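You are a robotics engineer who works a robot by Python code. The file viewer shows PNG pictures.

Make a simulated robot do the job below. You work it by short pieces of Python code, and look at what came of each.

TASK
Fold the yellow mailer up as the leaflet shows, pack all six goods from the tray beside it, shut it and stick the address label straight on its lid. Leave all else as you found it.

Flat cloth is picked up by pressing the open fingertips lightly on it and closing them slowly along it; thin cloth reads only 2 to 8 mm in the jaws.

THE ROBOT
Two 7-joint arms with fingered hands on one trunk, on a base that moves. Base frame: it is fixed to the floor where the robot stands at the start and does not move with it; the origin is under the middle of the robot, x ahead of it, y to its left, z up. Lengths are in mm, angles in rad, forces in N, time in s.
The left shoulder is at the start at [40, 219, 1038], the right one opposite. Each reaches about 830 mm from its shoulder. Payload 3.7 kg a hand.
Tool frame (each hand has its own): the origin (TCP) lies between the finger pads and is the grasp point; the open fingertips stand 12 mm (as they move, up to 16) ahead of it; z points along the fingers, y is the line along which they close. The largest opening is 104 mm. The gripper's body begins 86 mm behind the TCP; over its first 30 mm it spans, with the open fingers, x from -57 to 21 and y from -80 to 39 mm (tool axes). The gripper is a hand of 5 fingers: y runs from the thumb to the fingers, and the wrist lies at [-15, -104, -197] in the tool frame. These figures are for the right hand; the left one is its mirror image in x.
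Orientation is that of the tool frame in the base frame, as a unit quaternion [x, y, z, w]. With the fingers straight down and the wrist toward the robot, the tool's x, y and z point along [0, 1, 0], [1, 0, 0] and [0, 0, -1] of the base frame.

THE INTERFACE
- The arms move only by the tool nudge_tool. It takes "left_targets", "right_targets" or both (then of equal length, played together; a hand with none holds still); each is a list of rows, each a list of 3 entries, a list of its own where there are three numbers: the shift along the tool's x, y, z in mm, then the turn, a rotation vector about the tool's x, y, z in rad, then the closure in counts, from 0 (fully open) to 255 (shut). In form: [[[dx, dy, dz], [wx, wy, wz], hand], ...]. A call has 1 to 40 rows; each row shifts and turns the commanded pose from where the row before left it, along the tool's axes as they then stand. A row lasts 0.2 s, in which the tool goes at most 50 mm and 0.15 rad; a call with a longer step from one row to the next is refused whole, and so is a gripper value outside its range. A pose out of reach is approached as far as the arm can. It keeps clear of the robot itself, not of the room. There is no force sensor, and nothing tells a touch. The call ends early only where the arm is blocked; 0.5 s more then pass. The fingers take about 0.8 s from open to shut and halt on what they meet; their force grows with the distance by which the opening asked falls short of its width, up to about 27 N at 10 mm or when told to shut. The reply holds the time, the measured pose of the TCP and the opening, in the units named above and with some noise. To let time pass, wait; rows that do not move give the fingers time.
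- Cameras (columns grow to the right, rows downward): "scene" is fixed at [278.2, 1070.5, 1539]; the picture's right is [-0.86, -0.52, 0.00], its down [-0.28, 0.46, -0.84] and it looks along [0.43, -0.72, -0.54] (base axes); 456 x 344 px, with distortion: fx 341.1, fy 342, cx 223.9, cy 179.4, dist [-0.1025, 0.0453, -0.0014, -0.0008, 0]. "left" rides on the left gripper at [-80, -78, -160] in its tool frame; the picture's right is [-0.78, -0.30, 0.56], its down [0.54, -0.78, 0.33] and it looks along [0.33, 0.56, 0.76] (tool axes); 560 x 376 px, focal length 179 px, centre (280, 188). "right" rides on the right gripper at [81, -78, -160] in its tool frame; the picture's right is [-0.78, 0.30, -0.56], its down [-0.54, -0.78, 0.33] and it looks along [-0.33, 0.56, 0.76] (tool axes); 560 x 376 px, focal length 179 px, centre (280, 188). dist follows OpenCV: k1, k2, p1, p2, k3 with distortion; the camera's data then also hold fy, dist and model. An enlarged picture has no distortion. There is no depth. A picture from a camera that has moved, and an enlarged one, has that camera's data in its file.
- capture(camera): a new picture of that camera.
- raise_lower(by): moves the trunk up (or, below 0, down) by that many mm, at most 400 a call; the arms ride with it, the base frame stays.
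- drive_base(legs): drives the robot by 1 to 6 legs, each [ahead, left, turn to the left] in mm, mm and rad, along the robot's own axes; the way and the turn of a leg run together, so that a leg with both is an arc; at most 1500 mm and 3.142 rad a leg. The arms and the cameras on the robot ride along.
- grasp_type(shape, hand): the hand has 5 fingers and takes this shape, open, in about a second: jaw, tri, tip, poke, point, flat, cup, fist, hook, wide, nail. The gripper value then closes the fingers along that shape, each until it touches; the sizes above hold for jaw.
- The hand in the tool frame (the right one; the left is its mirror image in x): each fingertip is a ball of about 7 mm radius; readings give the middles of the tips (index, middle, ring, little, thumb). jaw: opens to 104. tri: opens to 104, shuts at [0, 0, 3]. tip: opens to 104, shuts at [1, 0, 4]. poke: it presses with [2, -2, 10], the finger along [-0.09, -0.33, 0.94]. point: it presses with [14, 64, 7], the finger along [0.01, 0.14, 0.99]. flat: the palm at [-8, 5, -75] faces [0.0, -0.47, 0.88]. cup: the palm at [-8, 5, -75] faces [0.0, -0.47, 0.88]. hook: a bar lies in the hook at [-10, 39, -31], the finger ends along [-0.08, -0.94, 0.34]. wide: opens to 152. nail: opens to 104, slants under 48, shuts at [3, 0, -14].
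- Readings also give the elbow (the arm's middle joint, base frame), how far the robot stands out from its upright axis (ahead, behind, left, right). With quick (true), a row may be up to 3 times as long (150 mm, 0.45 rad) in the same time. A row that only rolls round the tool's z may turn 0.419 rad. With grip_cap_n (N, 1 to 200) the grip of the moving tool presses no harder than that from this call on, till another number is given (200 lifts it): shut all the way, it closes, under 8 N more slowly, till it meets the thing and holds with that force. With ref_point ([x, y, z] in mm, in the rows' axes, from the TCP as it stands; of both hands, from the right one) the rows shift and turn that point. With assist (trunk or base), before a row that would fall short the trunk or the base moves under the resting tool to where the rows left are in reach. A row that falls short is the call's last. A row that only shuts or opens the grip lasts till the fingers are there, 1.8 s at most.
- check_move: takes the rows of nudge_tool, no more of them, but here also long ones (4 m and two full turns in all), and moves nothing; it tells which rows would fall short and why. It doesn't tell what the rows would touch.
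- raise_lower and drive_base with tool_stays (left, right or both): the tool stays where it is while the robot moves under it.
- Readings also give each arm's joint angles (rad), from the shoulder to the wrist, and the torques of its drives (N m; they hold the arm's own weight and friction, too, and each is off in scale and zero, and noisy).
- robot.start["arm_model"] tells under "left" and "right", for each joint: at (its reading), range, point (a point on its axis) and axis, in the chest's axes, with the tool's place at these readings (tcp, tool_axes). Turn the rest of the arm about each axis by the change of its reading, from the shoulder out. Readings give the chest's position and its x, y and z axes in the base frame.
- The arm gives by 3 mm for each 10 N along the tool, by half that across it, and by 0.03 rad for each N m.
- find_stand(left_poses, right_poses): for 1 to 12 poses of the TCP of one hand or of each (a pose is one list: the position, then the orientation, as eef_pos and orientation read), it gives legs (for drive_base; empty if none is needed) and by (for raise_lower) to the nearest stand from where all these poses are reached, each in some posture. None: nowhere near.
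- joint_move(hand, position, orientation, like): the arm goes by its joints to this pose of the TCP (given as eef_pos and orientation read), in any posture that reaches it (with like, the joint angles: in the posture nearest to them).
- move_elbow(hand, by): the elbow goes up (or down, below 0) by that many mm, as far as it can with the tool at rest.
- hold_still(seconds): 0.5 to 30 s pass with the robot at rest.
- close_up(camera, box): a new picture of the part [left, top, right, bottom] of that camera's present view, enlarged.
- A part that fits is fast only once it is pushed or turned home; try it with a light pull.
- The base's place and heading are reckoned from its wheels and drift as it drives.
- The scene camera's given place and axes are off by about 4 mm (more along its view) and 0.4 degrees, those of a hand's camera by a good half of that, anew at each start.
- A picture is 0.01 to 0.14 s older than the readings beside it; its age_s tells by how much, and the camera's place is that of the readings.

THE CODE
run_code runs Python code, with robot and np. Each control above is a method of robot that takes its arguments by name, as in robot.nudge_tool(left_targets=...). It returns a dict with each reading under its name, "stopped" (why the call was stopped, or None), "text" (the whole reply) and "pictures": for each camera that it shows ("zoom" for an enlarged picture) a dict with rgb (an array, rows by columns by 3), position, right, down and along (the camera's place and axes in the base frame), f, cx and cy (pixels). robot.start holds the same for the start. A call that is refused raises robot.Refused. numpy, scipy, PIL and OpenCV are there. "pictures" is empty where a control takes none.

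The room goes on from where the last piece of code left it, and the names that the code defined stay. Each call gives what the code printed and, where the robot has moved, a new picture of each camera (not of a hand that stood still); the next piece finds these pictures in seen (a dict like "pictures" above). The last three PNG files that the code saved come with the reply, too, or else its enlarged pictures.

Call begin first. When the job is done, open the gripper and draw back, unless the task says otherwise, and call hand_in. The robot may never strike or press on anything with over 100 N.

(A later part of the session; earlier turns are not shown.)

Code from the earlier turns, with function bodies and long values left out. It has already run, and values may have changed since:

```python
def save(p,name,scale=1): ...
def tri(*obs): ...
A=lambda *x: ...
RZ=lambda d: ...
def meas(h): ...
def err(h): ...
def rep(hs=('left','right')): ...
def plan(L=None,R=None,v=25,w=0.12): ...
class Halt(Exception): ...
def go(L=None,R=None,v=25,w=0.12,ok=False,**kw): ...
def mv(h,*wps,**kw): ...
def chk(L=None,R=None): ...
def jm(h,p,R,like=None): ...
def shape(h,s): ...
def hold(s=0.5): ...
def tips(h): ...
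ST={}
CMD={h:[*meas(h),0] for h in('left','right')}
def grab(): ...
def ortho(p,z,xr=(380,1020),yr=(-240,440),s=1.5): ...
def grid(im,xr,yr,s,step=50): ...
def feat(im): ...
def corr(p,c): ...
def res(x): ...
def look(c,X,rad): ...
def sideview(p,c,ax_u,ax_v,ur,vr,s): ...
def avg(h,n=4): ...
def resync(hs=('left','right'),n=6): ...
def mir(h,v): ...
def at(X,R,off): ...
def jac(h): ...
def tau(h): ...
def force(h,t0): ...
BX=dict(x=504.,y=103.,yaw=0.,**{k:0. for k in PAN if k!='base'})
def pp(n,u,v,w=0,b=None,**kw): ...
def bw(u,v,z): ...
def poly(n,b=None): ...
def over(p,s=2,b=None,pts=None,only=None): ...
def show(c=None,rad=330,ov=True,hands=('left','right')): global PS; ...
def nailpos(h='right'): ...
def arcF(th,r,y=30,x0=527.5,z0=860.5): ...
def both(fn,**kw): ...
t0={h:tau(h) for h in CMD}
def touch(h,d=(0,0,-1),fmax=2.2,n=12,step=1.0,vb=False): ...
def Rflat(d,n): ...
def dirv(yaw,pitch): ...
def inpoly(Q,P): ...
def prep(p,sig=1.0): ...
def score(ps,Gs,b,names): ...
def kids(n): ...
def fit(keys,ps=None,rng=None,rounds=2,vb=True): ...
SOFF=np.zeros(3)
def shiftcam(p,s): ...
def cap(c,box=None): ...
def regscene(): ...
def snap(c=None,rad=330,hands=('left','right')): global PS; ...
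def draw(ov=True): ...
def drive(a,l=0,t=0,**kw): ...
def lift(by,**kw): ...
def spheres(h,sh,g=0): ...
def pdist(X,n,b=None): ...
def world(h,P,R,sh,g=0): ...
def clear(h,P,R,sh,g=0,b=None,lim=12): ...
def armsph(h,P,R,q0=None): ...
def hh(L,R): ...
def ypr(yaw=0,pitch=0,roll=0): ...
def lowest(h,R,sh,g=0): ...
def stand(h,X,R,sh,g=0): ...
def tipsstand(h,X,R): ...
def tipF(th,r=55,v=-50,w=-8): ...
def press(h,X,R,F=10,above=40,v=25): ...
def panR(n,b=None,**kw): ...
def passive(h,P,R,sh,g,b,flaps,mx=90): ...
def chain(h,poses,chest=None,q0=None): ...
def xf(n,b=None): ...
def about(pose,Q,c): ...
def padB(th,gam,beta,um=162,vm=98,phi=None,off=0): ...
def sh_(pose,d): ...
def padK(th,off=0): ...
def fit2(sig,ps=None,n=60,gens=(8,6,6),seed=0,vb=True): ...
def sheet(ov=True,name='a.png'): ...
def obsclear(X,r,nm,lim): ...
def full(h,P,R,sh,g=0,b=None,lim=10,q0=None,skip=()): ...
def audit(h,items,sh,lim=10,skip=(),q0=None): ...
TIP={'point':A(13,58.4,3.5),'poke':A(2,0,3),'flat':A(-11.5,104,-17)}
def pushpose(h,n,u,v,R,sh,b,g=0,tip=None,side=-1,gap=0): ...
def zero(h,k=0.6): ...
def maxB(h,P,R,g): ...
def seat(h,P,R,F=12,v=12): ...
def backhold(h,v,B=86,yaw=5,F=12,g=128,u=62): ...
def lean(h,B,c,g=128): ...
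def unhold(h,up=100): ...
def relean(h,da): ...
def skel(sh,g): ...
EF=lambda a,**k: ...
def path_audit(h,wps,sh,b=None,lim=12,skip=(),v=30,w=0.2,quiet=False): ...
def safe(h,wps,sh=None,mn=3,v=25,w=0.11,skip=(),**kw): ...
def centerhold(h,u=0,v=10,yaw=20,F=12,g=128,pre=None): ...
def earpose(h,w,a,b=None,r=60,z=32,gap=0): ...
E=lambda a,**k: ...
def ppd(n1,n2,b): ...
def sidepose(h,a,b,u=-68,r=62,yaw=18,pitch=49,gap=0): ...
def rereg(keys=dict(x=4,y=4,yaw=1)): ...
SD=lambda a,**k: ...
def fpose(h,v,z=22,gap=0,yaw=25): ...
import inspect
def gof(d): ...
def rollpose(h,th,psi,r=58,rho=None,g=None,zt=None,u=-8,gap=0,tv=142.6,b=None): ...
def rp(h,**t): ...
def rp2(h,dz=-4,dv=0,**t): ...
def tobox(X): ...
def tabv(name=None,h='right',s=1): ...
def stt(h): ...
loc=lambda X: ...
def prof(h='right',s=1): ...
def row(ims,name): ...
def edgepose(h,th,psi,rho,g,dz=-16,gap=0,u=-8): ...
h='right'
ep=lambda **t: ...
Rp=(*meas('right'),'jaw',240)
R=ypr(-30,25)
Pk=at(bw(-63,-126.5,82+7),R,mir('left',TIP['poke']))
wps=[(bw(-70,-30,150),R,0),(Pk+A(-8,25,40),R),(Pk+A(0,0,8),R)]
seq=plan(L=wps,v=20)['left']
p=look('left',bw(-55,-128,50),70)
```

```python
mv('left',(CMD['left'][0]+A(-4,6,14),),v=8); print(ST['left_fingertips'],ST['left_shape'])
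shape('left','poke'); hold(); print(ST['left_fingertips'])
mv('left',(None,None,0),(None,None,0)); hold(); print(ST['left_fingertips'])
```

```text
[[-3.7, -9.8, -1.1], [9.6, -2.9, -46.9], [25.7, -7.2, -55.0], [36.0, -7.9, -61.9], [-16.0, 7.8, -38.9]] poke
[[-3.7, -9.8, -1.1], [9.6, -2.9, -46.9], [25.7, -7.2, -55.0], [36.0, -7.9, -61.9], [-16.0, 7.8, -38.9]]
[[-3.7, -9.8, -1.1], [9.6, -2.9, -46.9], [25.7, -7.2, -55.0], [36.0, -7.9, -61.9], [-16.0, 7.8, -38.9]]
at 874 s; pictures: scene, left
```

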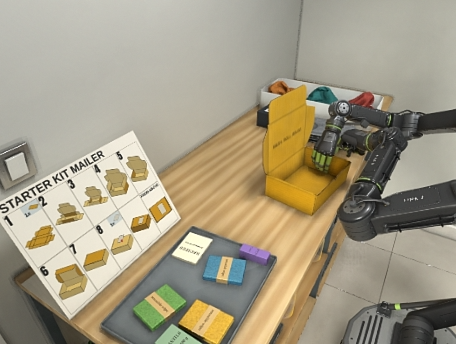

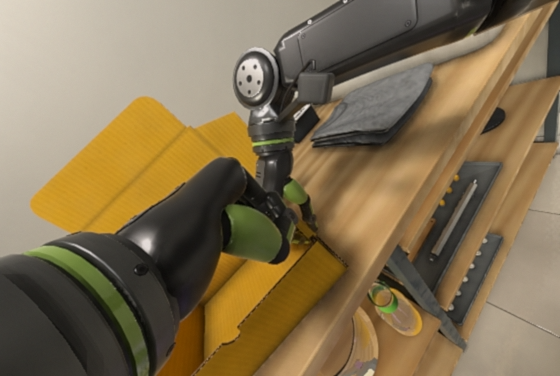

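```python
snap(rad=330); fit2(dict(x=5,y=3,yaw=2.5,B=1.5,F=1.5)); sheet(True,'a.png'); print(ST['right_fingertips'],ST['right_width'])
TIPL=A(-3.7,-9.8,-1.1)
R=ypr(-30,32); Pk=at(bw(-63,-126.5,81+7),R,TIPL)
print(hh((Pk,R,'poke',0),(*meas('right'),'jaw',240)),chk(L=[(Pk,R)])[:40])
```

```text
{'x': 537.3, 'y': 87.8, 'yaw': -8.4, 'B': 85.2, 'F': 85.7}
[[3.6, 9.1, 3.9], [-11.7, 7.5, 4.3], [-27.6, 6.2, 0.3], [-43.1, 3.4, -13.1], [-0.1, -9.8, 2.8]] 1.1
(14, 'middle1', 'palm') every row is in reach
left fingertips at
at 874 s; pictures: scene, a.png
```

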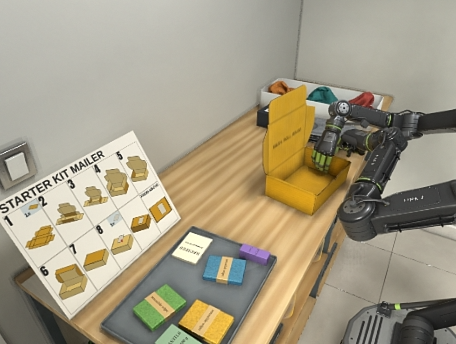

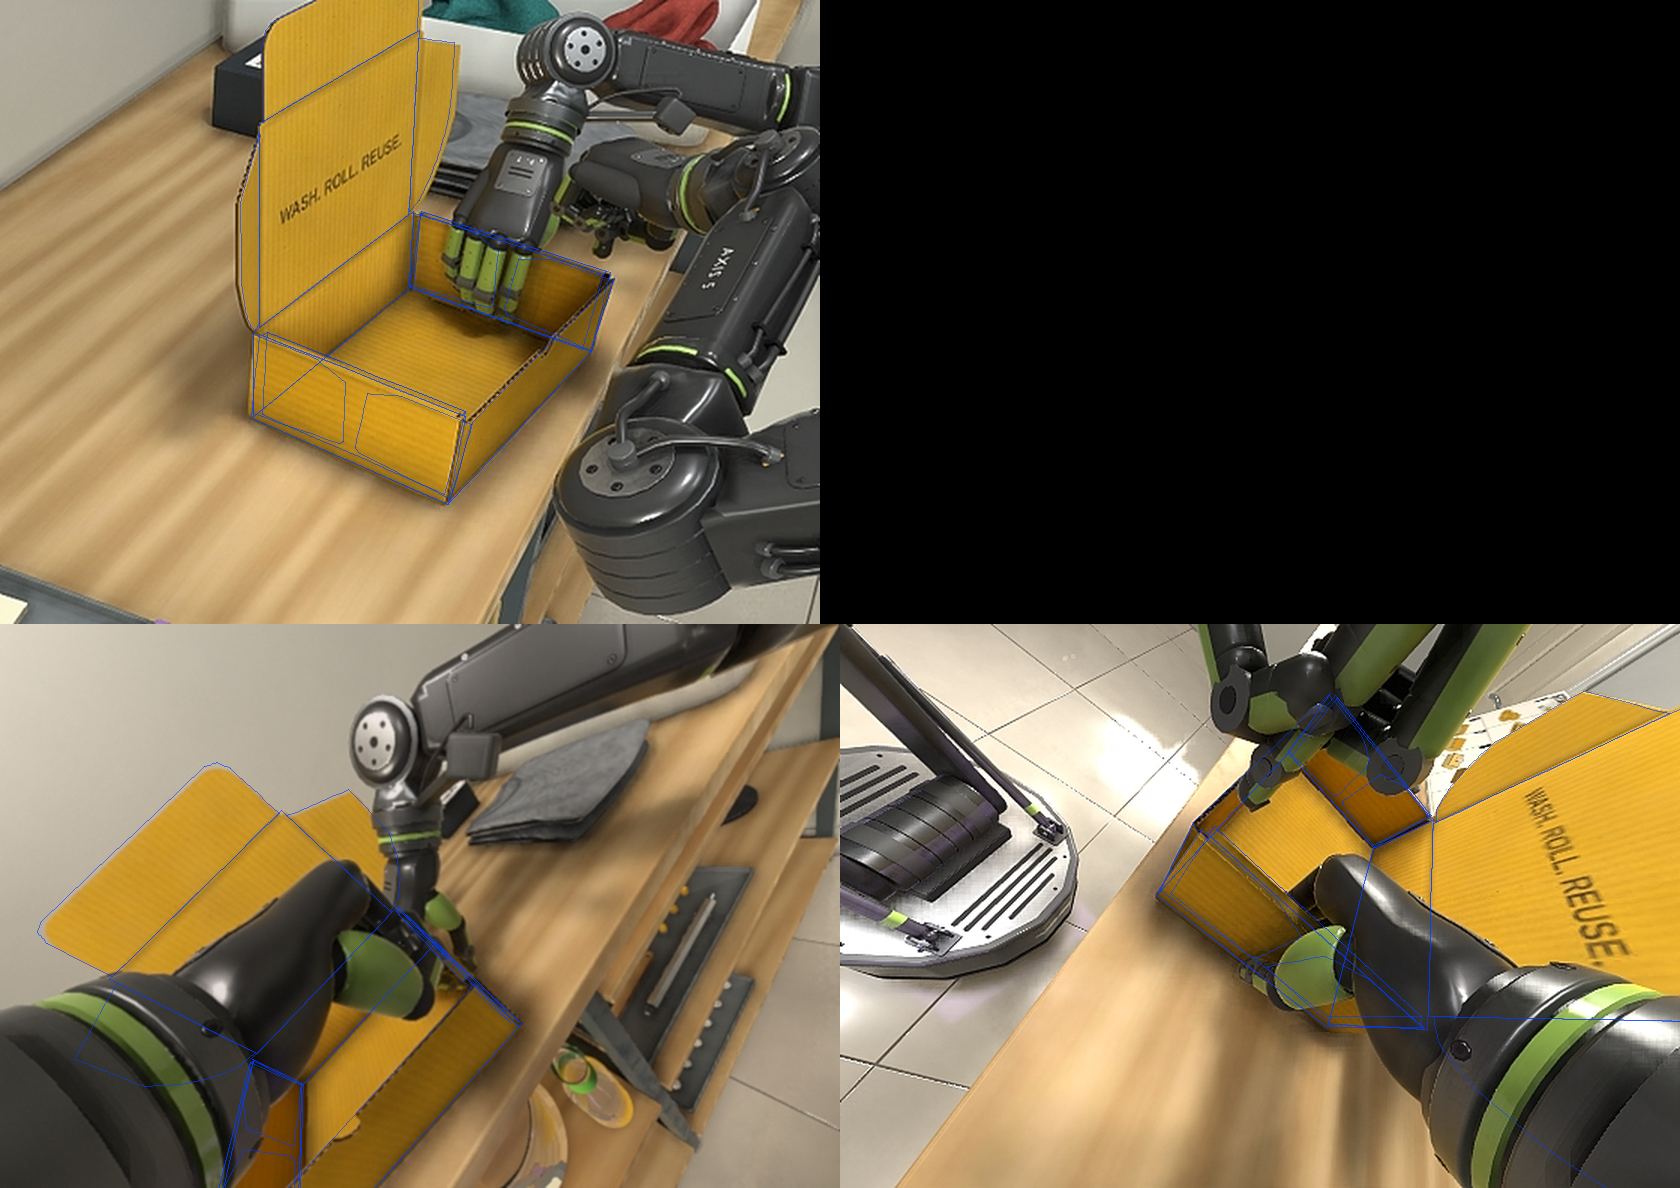

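```python
Pk=at(bw(-65,-126.5,81+7),R,TIPL)
mv('left',(Pk+A(0,0,14),R),(Pk+A(0,0,6),R),v=8); hold()
snap(rad=330); fit2(dict(x=2,y=2,yaw=1.))
print(tobox(tips('left')[0]).round(1))
p=look('right',bw(-63,-128,84),28); over(p,2,only=['sR','oR'],pts=[tips('left')[0]]).save('a.png')
p=look('left',bw(-55,-128,50),70); over(p,2,only=['sR'],pts=[tips('left')[0]]).save('b.png')
```

```text
{'x': 537.5, 'y': 87.1, 'yaw': -8.6}
[ -62.3 -125.2   92.6]
at 875 s; pictures: scene, left, a.png, b.png
```

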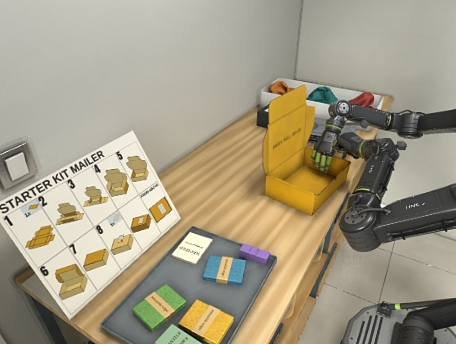

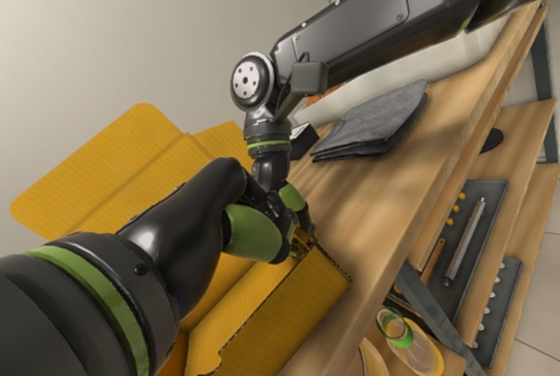

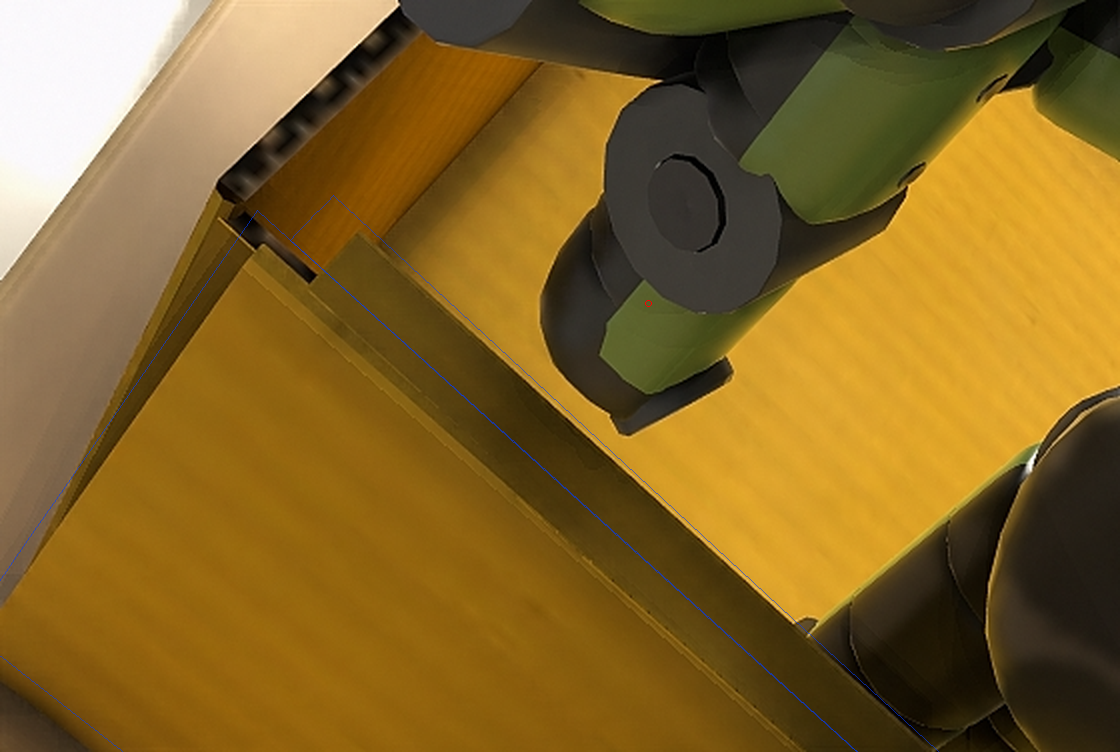

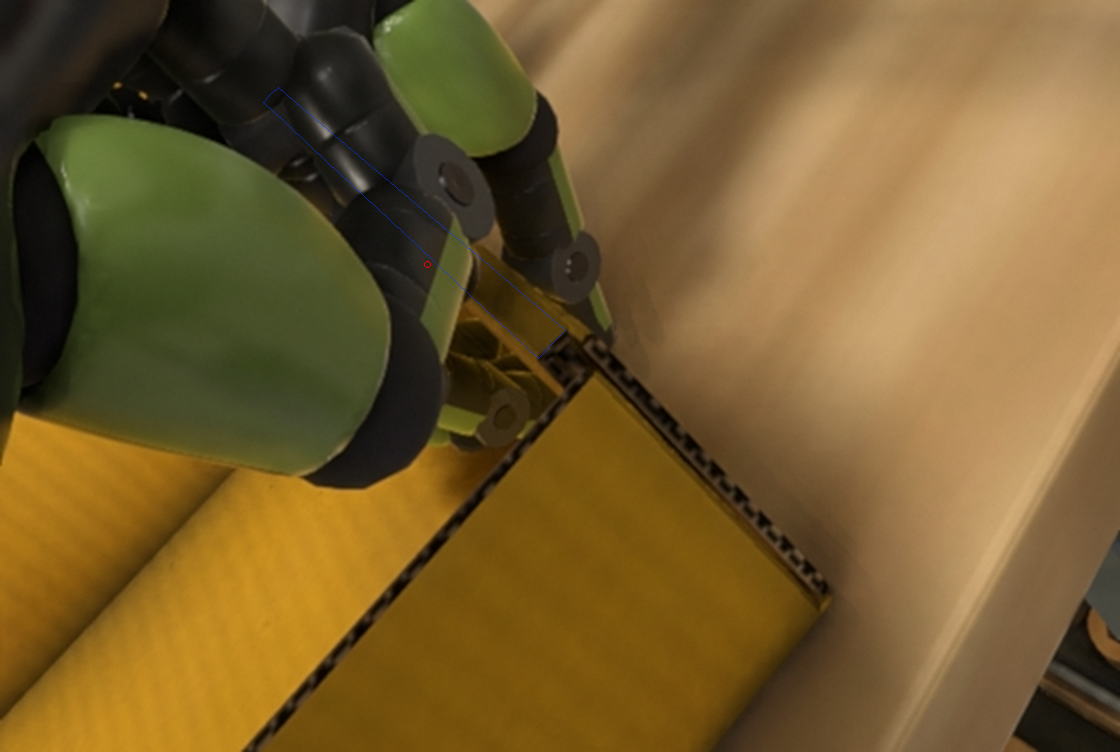

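```python
Pk=Pk+RZ(BX['yaw']).apply([0,-2.3,0])
mv('left',(Pk+A(0,0,4),R),v=3); hold(); t0['left']=tau('left'); ims=[prof('left',-1)]
mv('left',(Pk+A(0,0,-9),R),v=3); hold(); stt('left')
mv('left',(Pk+A(0,0,-17),R),v=3); hold(); stt('left'); ims.append(prof('left',-1))
if force('left',t0['left'])[2]<25: mv('left',(Pk+A(0,0,-22),R),v=2); hold(); stt('left')
mv('right',(None,None,222)); hold(); mv('right',(None,None,180)); hold(); stt('left'); ims.append(prof('left',-1))
row(ims,'a.png'); p=look('right',bw(-63,-128,84),28); save(p,'b.png',2)
```

```text
0.0 [[-4.2, -7.3, 0.3], [9.6, -2.9, -46.9], [-16.0, 9.2, -38.3]] [-0.6  1.5  6.3] [-0.3 -0.2  0.1] [-2.8  2.4 13.6]
0.0 [[-1.4, 6.2, 5.3], [9.6, -2.9, -46.9], [-5.6, -4.0, -40.7]] [-0.1 -3.2  0.1] [ 0.   0.3 -0.1] [ 0.1 -3.2  1.2]
0.0 [[-2.1, 2.4, 3.1], [9.6, -2.9, -46.9], [-6.4, -2.8, -42.1]] [ 0.2 -3.5  5.5] [-0.3  0.3 -0.5] [ 1.2 -6.4  9.3]
0.0 [[-2.6, -1.6, 2.8], [9.6, -2.9, -46.9], [-6.4, -2.8, -42.1]] [-0.6 -1.9  4.5] [-0.1  0.3 -0.1] [-0.5 -1.9  9.9]
at 885 s; pictures: scene, right, left, a.png, b.png
```

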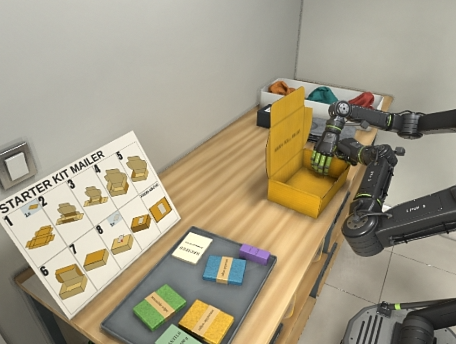

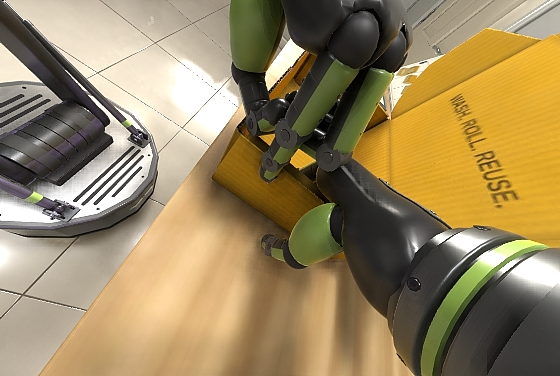

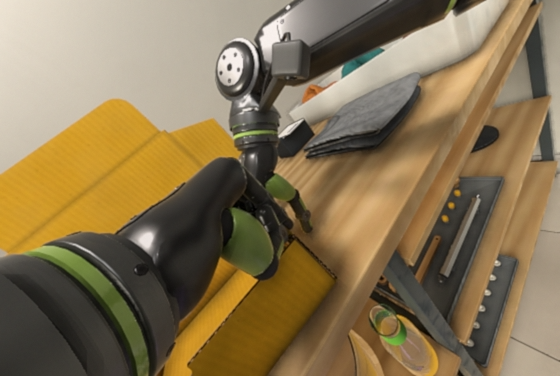

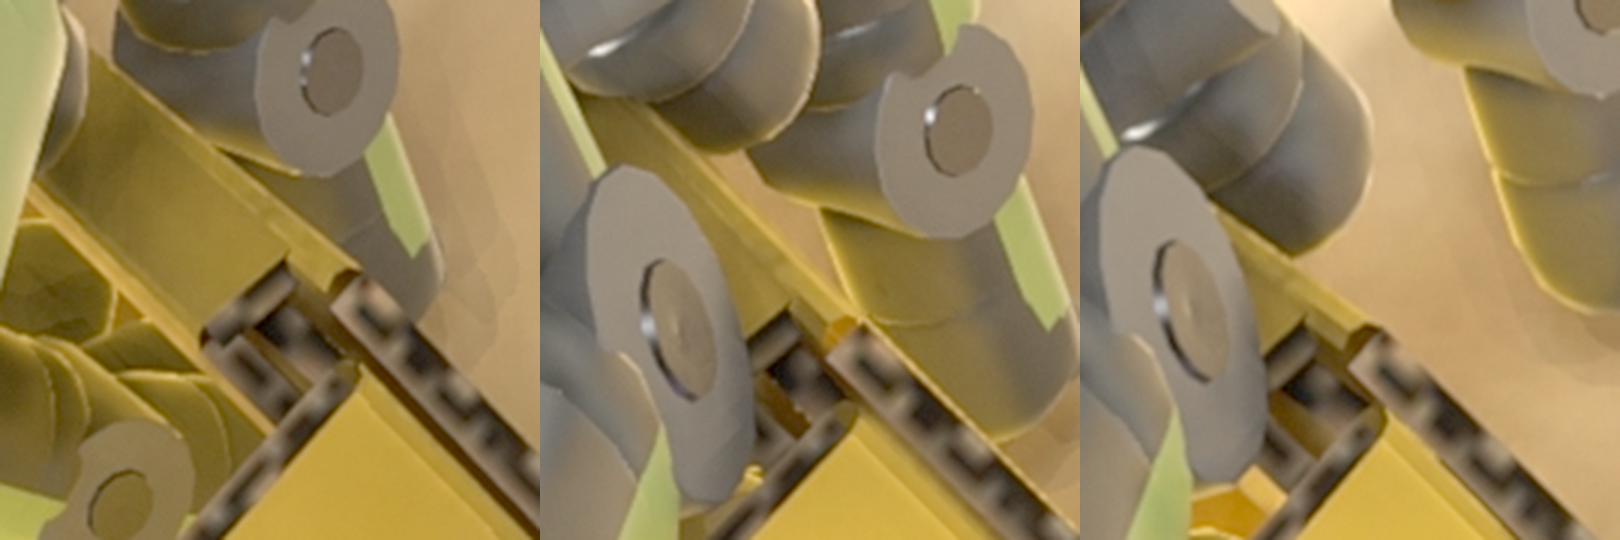

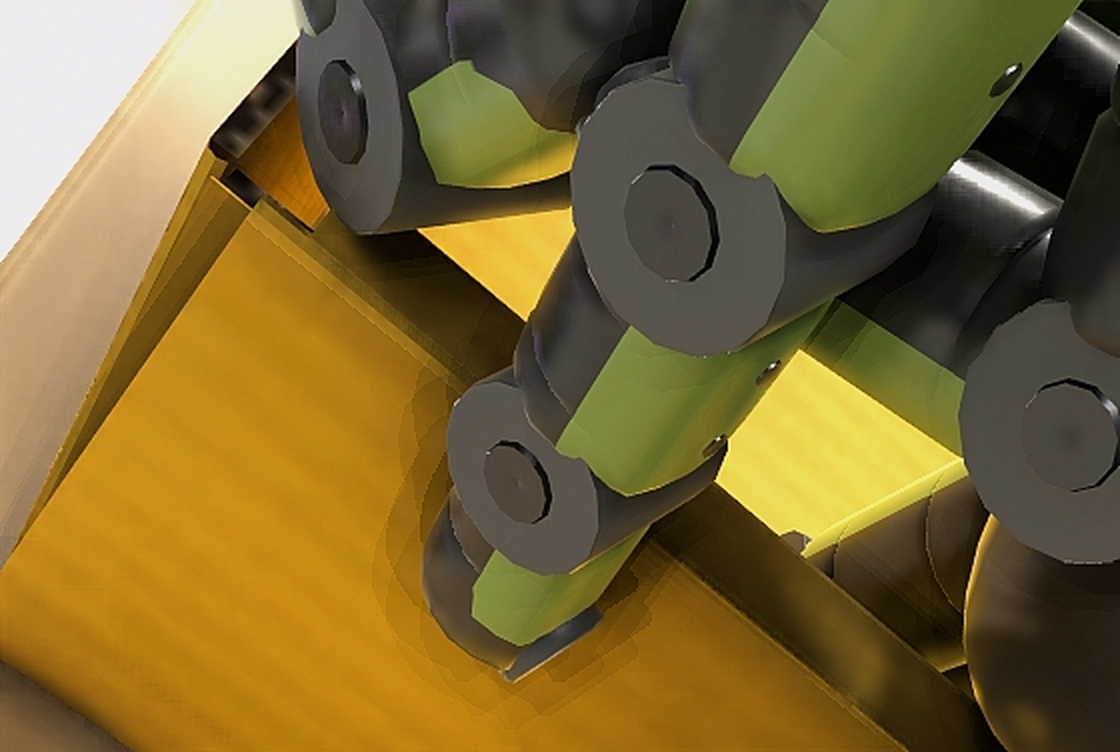

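```python
mv('left',(CMD['left'][0]+A(0,0,36),),v=5); hold(); zero('left'); print(ST['left_fingertips'])
snap(rad=330); fit2(dict(x=5,y=3,yaw=2.5,B=1.5,F=1.5)); 
TIPL=A(ST['left_fingertips'][0]); R=ypr(-30,25); Pk=at(bw(-65,-127,81+7),R,TIPL)
print(hh((Pk,R,'poke',0),(*meas('right'),'jaw',180)))
mv('left',(Pk+A(0,0,14),R),(Pk+A(0,0,4),R),v=8); hold(); print(tobox(tips('left')[0]).round(1))
p=look('right',bw(-63,-128,84),28); over(p,2,only=['sR','oR'],pts=[tips('left')[0]]).save('a.png')
p=look('left',bw(-55,-128,50),70); over(p,2,only=['sR'],pts=[tips('left')[0]]).save('b.png')
```

```text
[[-2.2, -0.6, 3.1], [9.6, -2.9, -46.9], [25.7, -7.2, -55.0], [36.0, -7.9, -61.9], [-6.4, -2.8, -42.1]]
{'x': 525.1, 'y': 101.5, 'yaw': -3.5, 'B': 85.1, 'F': 85.6}
(24, 'middle1', 'palm')
[ -65.  -126.3   91.5]
at 891 s; pictures: scene, left, a.png, b.png
```

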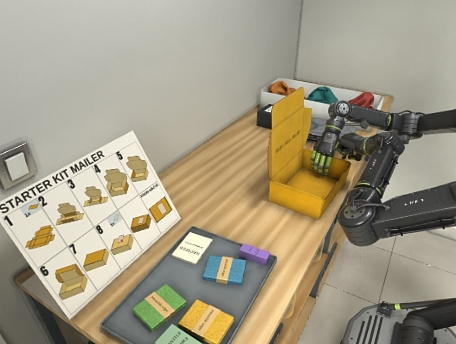

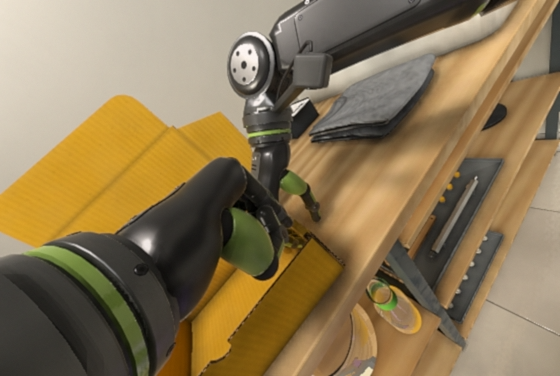

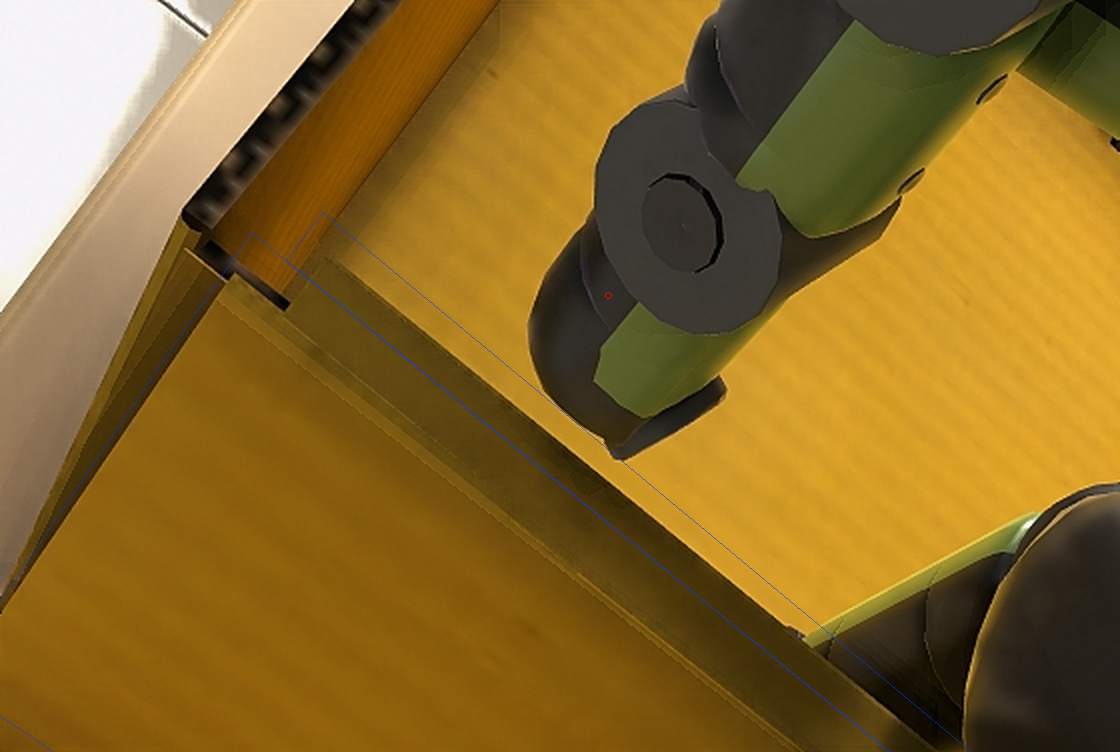

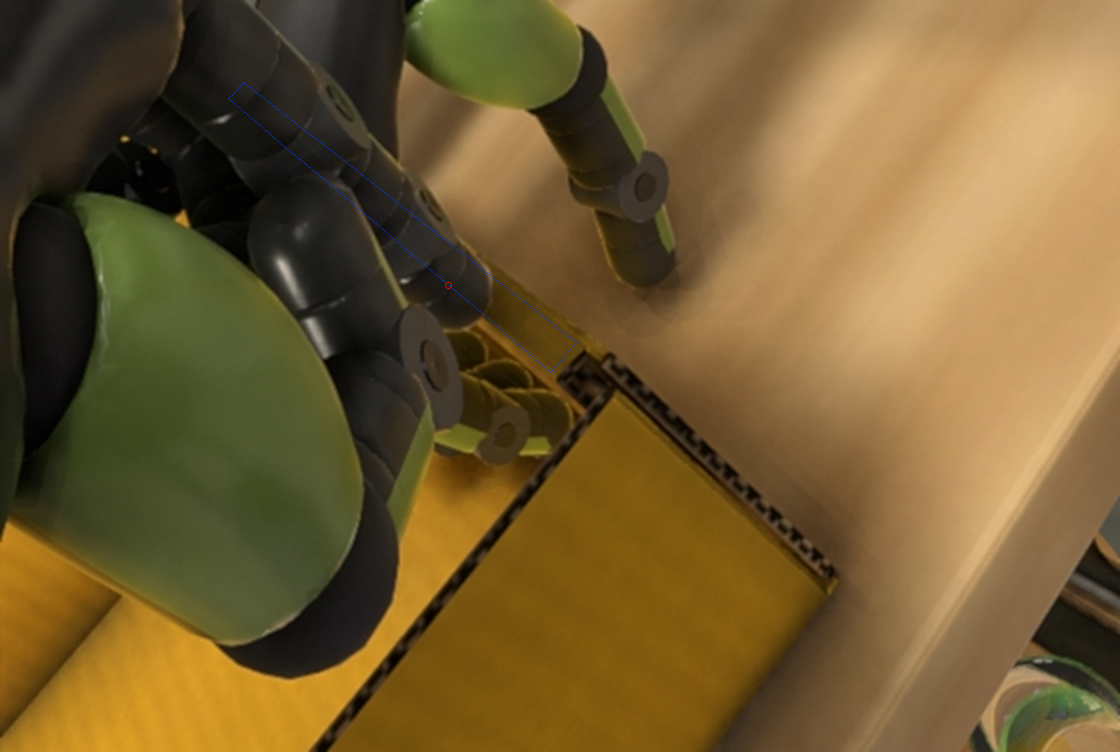

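```python
Pk=Pk+RZ(BX['yaw']).apply([0,-1.2,0])
mv('left',(Pk+A(0,0,3),R),v=3); hold(); t0['left']=tau('left'); ims=[prof('left',-1)]; fz=0
for dz in(-8,-14,-19,-23):
    mv('left',(Pk+A(0,0,dz),R),v=3); hold(); stt('left'); f=force('left',t0['left'])[2]
    if f>26 or f<fz: break
    fz=f
ims.append(prof('left',-1))
mv('left',(Pk+A(0,0,-6),R),v=2); mv('left',(Pk+A(0,0,8),R),v=3); hold(); ims.append(prof('left',-1)); row(ims,'a.png')
mv('right',(CMD['right'][0]+A(0,4,4),None,150)); 
mv('left',(Pk+A(-8,25,40),R),(bw(-70,-30,150),R),v=18); shape('left','jaw')
mv('right',(CMD['right'][0]+A(-6,0,100),),v=14); zero('right'); mv('right',(CMD['right'][0]+A(-30,-60,60),ypr(60,0)),v=20)
safe('left',[(bw(0,40,110),ypr(-25,0),128),(bw(0,40,40),ypr(-25,0),128)],v=20); zero('left')
tabv('b.png','left',-1)
```

```text
0.0 [[-2.3, -1.2, 2.5], [9.6, -2.9, -46.9], [-6.0, -3.3, -41.4]] [2.5 0.9 4.6] [-0.4 -0.3 -0.3] [0.7 1.  9.1]
0.0 [[-1.4, 2.1, 3.5], [9.6, -2.9, -46.9], [-5.6, -3.1, -41.0]] [ 0.   0.7 10.8] [-0.7 -0.7 -0.4] [-1.7  1.4 17.1]
0.0 [[-2.1, 1.9, 4.0], [9.6, -2.9, -46.9], [-5.6, -3.1, -41.0]] [ 0.1 -0.4 14.1] [-1.1 -1.  -0.4] [-2.1  1.2 21.5]
0.0 [[-1.7, 5.0, 3.8], [9.6, -2.9, -46.9], [-5.6, -3.1, -41.0]] [-1.9 -1.2 19.4] [-1.5 -1.3 -0.7] [-2.8 -0.9 26.8]
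left path: ikerr 0.000 margin 0.34 {}
at 915 s; pictures: scene, right, left, a.png, b.png
```

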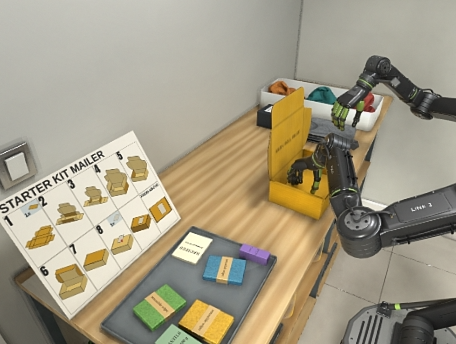

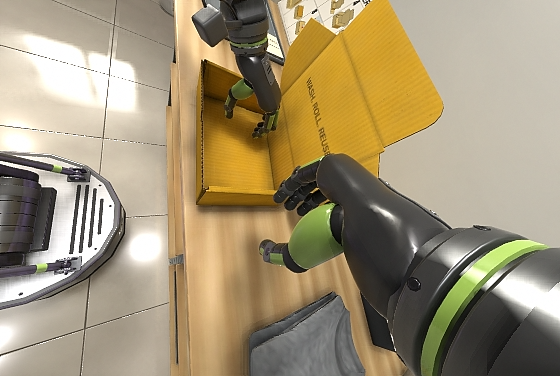

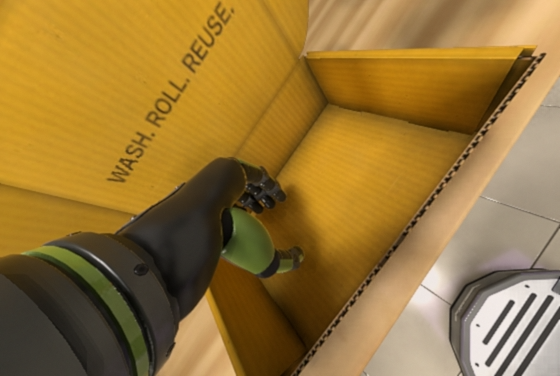

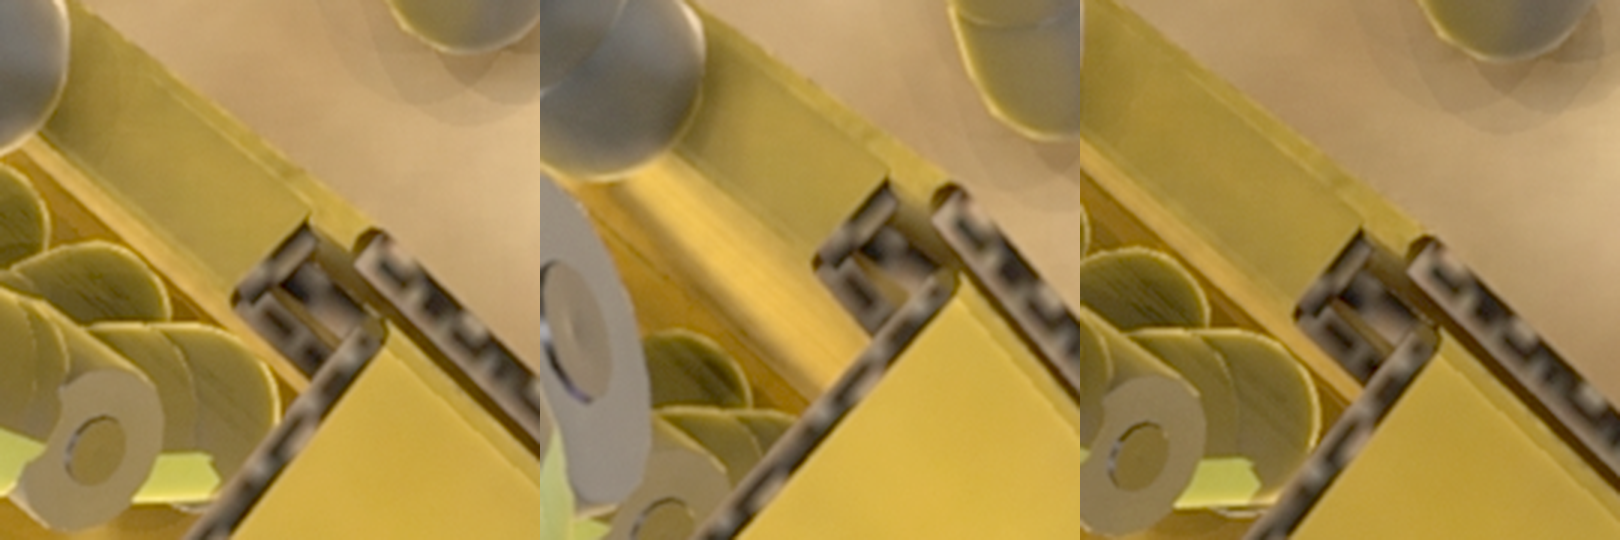

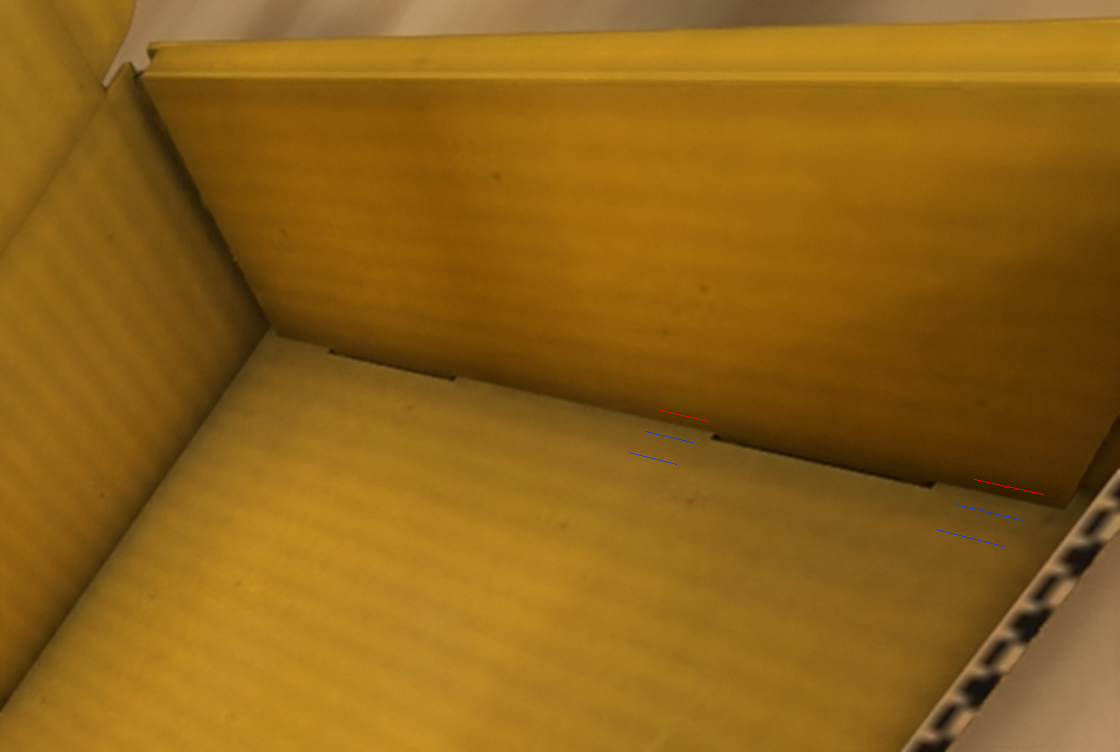

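```python
BX.update(oR=91,sR=90,iR=90,oL=91)
safe('left',[(bw(-15,40,200),ypr(-25,0),0),(A(470,330,1130),ypr(-10,0),0)],v=25); zero('left')
mv('right',(A(450,-170,1110),ypr(20,0),0),v=25); zero('right')
snap(rad=400); fit2(dict(x=3,y=3,yaw=1.5,B=1.5,F=1.5,wL=4,wR=4,lid=2,tuck=2)); sheet(True,'a.png')
p=cap('scene',[100,205,300,344]); G0=p; save(p,'b.png',3)
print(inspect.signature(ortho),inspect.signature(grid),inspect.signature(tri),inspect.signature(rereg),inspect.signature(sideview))
```

```text
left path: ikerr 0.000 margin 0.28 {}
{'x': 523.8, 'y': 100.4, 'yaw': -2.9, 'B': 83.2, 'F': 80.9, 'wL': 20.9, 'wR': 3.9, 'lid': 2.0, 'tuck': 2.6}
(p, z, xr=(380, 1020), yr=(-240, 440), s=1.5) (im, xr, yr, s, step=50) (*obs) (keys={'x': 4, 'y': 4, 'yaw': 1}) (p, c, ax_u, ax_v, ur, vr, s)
at 922 s; pictures: scene, right, left, a.png, b.png
```

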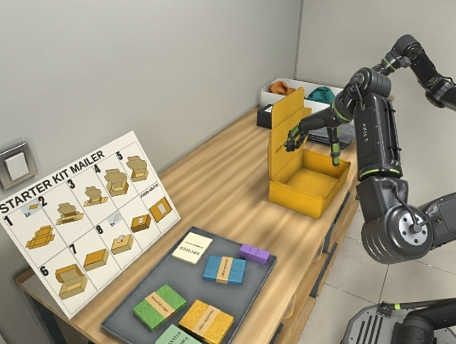

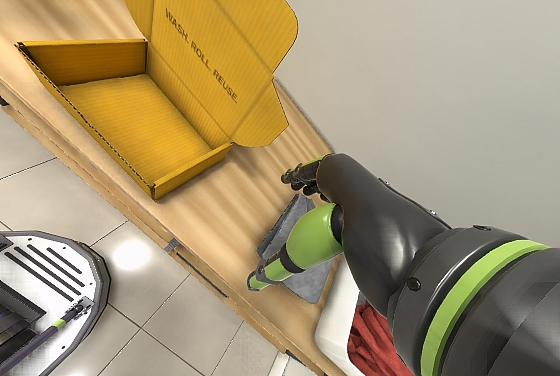

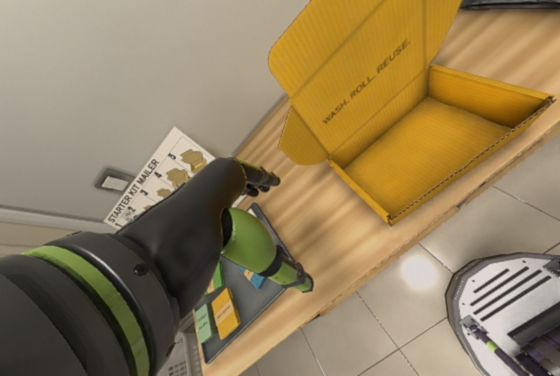

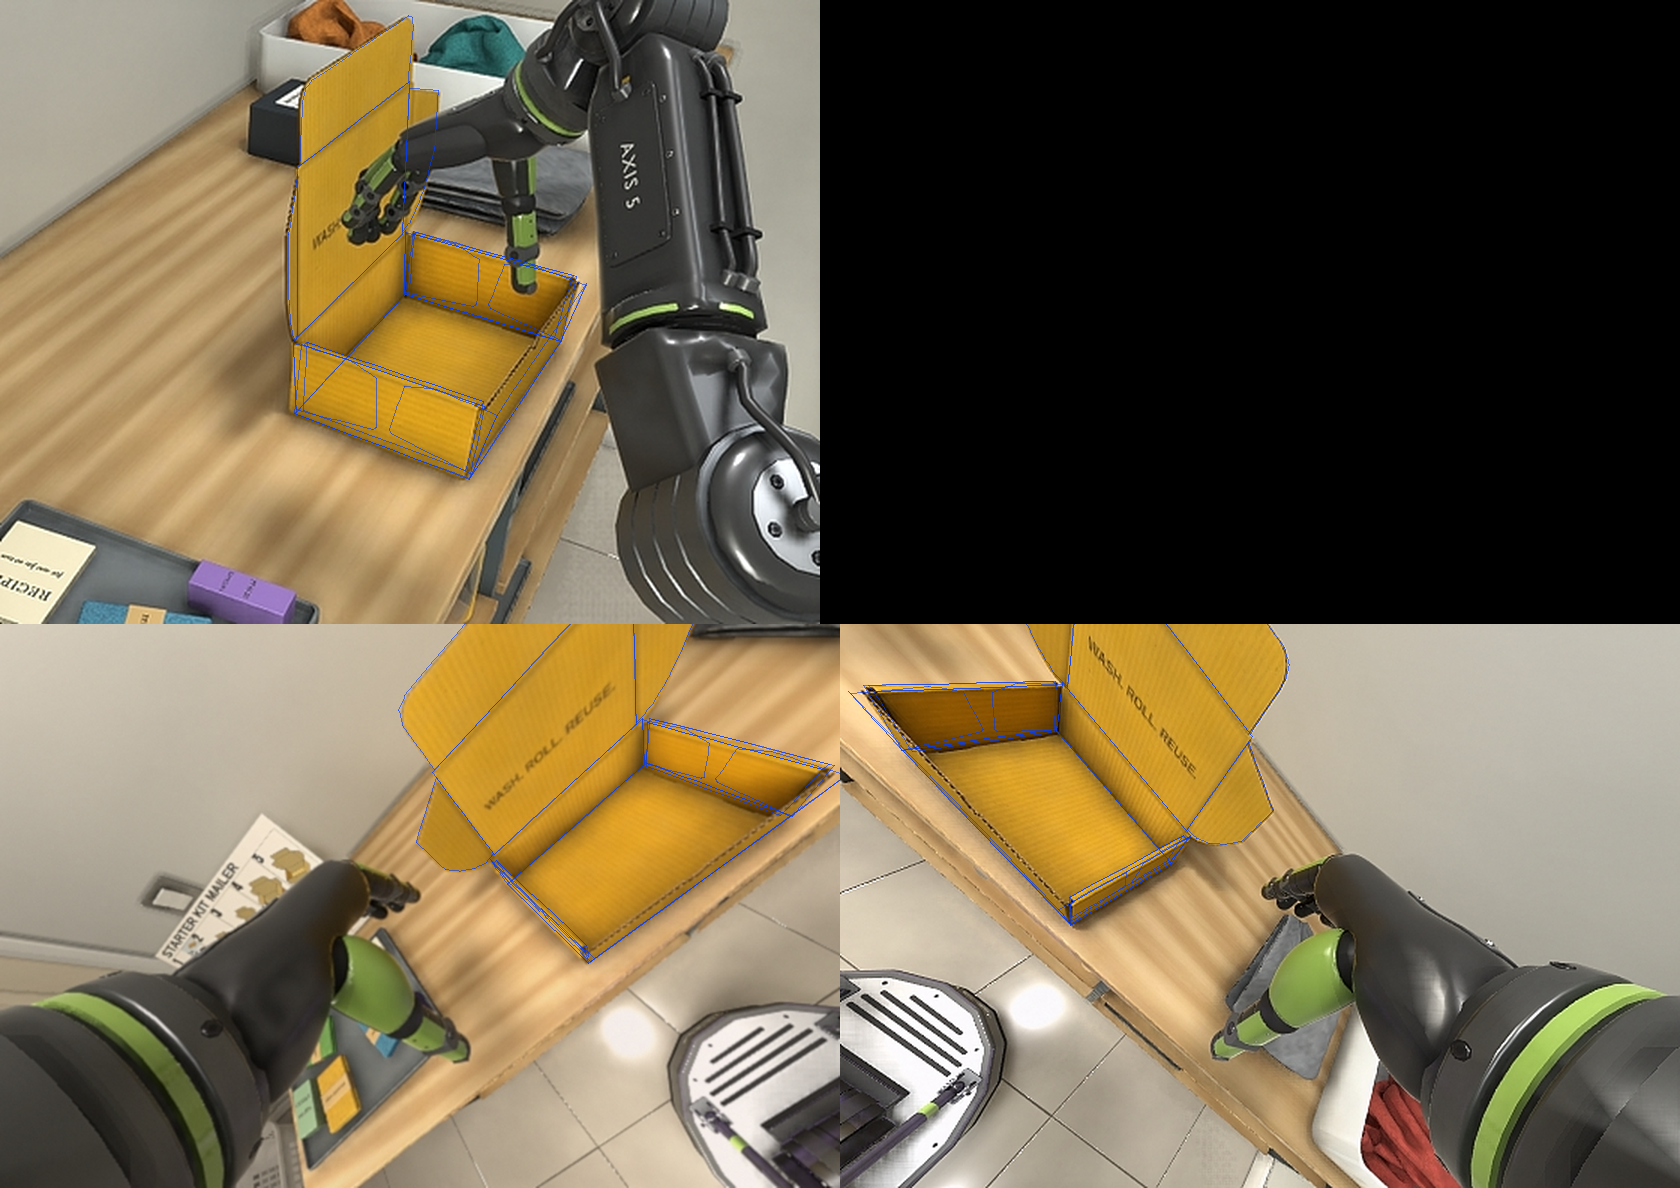

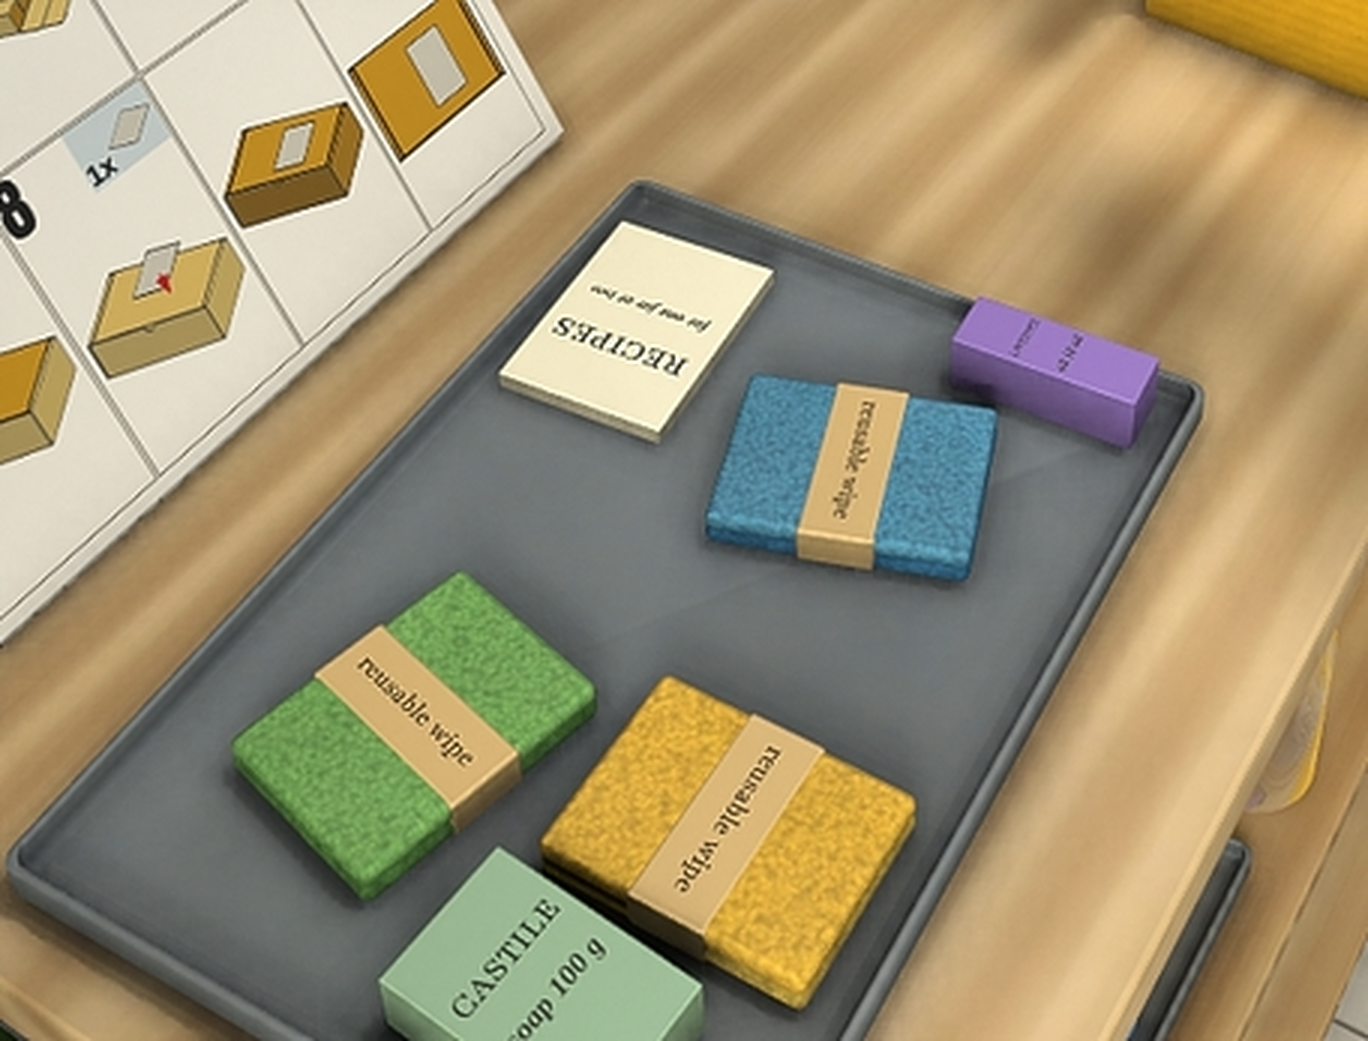

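```python
BX.update(F=85.5,B=85,lid=0,tuck=0,wR=0,wL=22)
mv('right',(A(370,-210,1110),ypr(20,0),0),v=25)
drive(55,185,-0.014)
print(rereg())
sheet(True,'a.png'); rep(); print(SOFF,ST['chest position'])
```

```text
drive None [65.4, 290.0, 0.001]
{'x': 524.0, 'y': 103.1, 'yaw': -3.3}
scene off [-0.75 -0.25  0.46]
None
L [ 525.2  514.7 1128.7] err [0. 0. 0.] [0. 0. 0.] w 98.1 q [ 1.44  0.94 -0.82  2.01  1.31 -1.7   0.68]
R [ 424.1  -23.1 1110. ] err [0. 0. 0.] [0. 0. 0.] w 103.1 q [ 0.97  1.52 -0.38  2.26  1.64 -1.46  0.47]
[-0.75 -0.25  0.46] [67.3, 288.9, 1166.9]
at 926 s; pictures: scene, right, left, a.png
```

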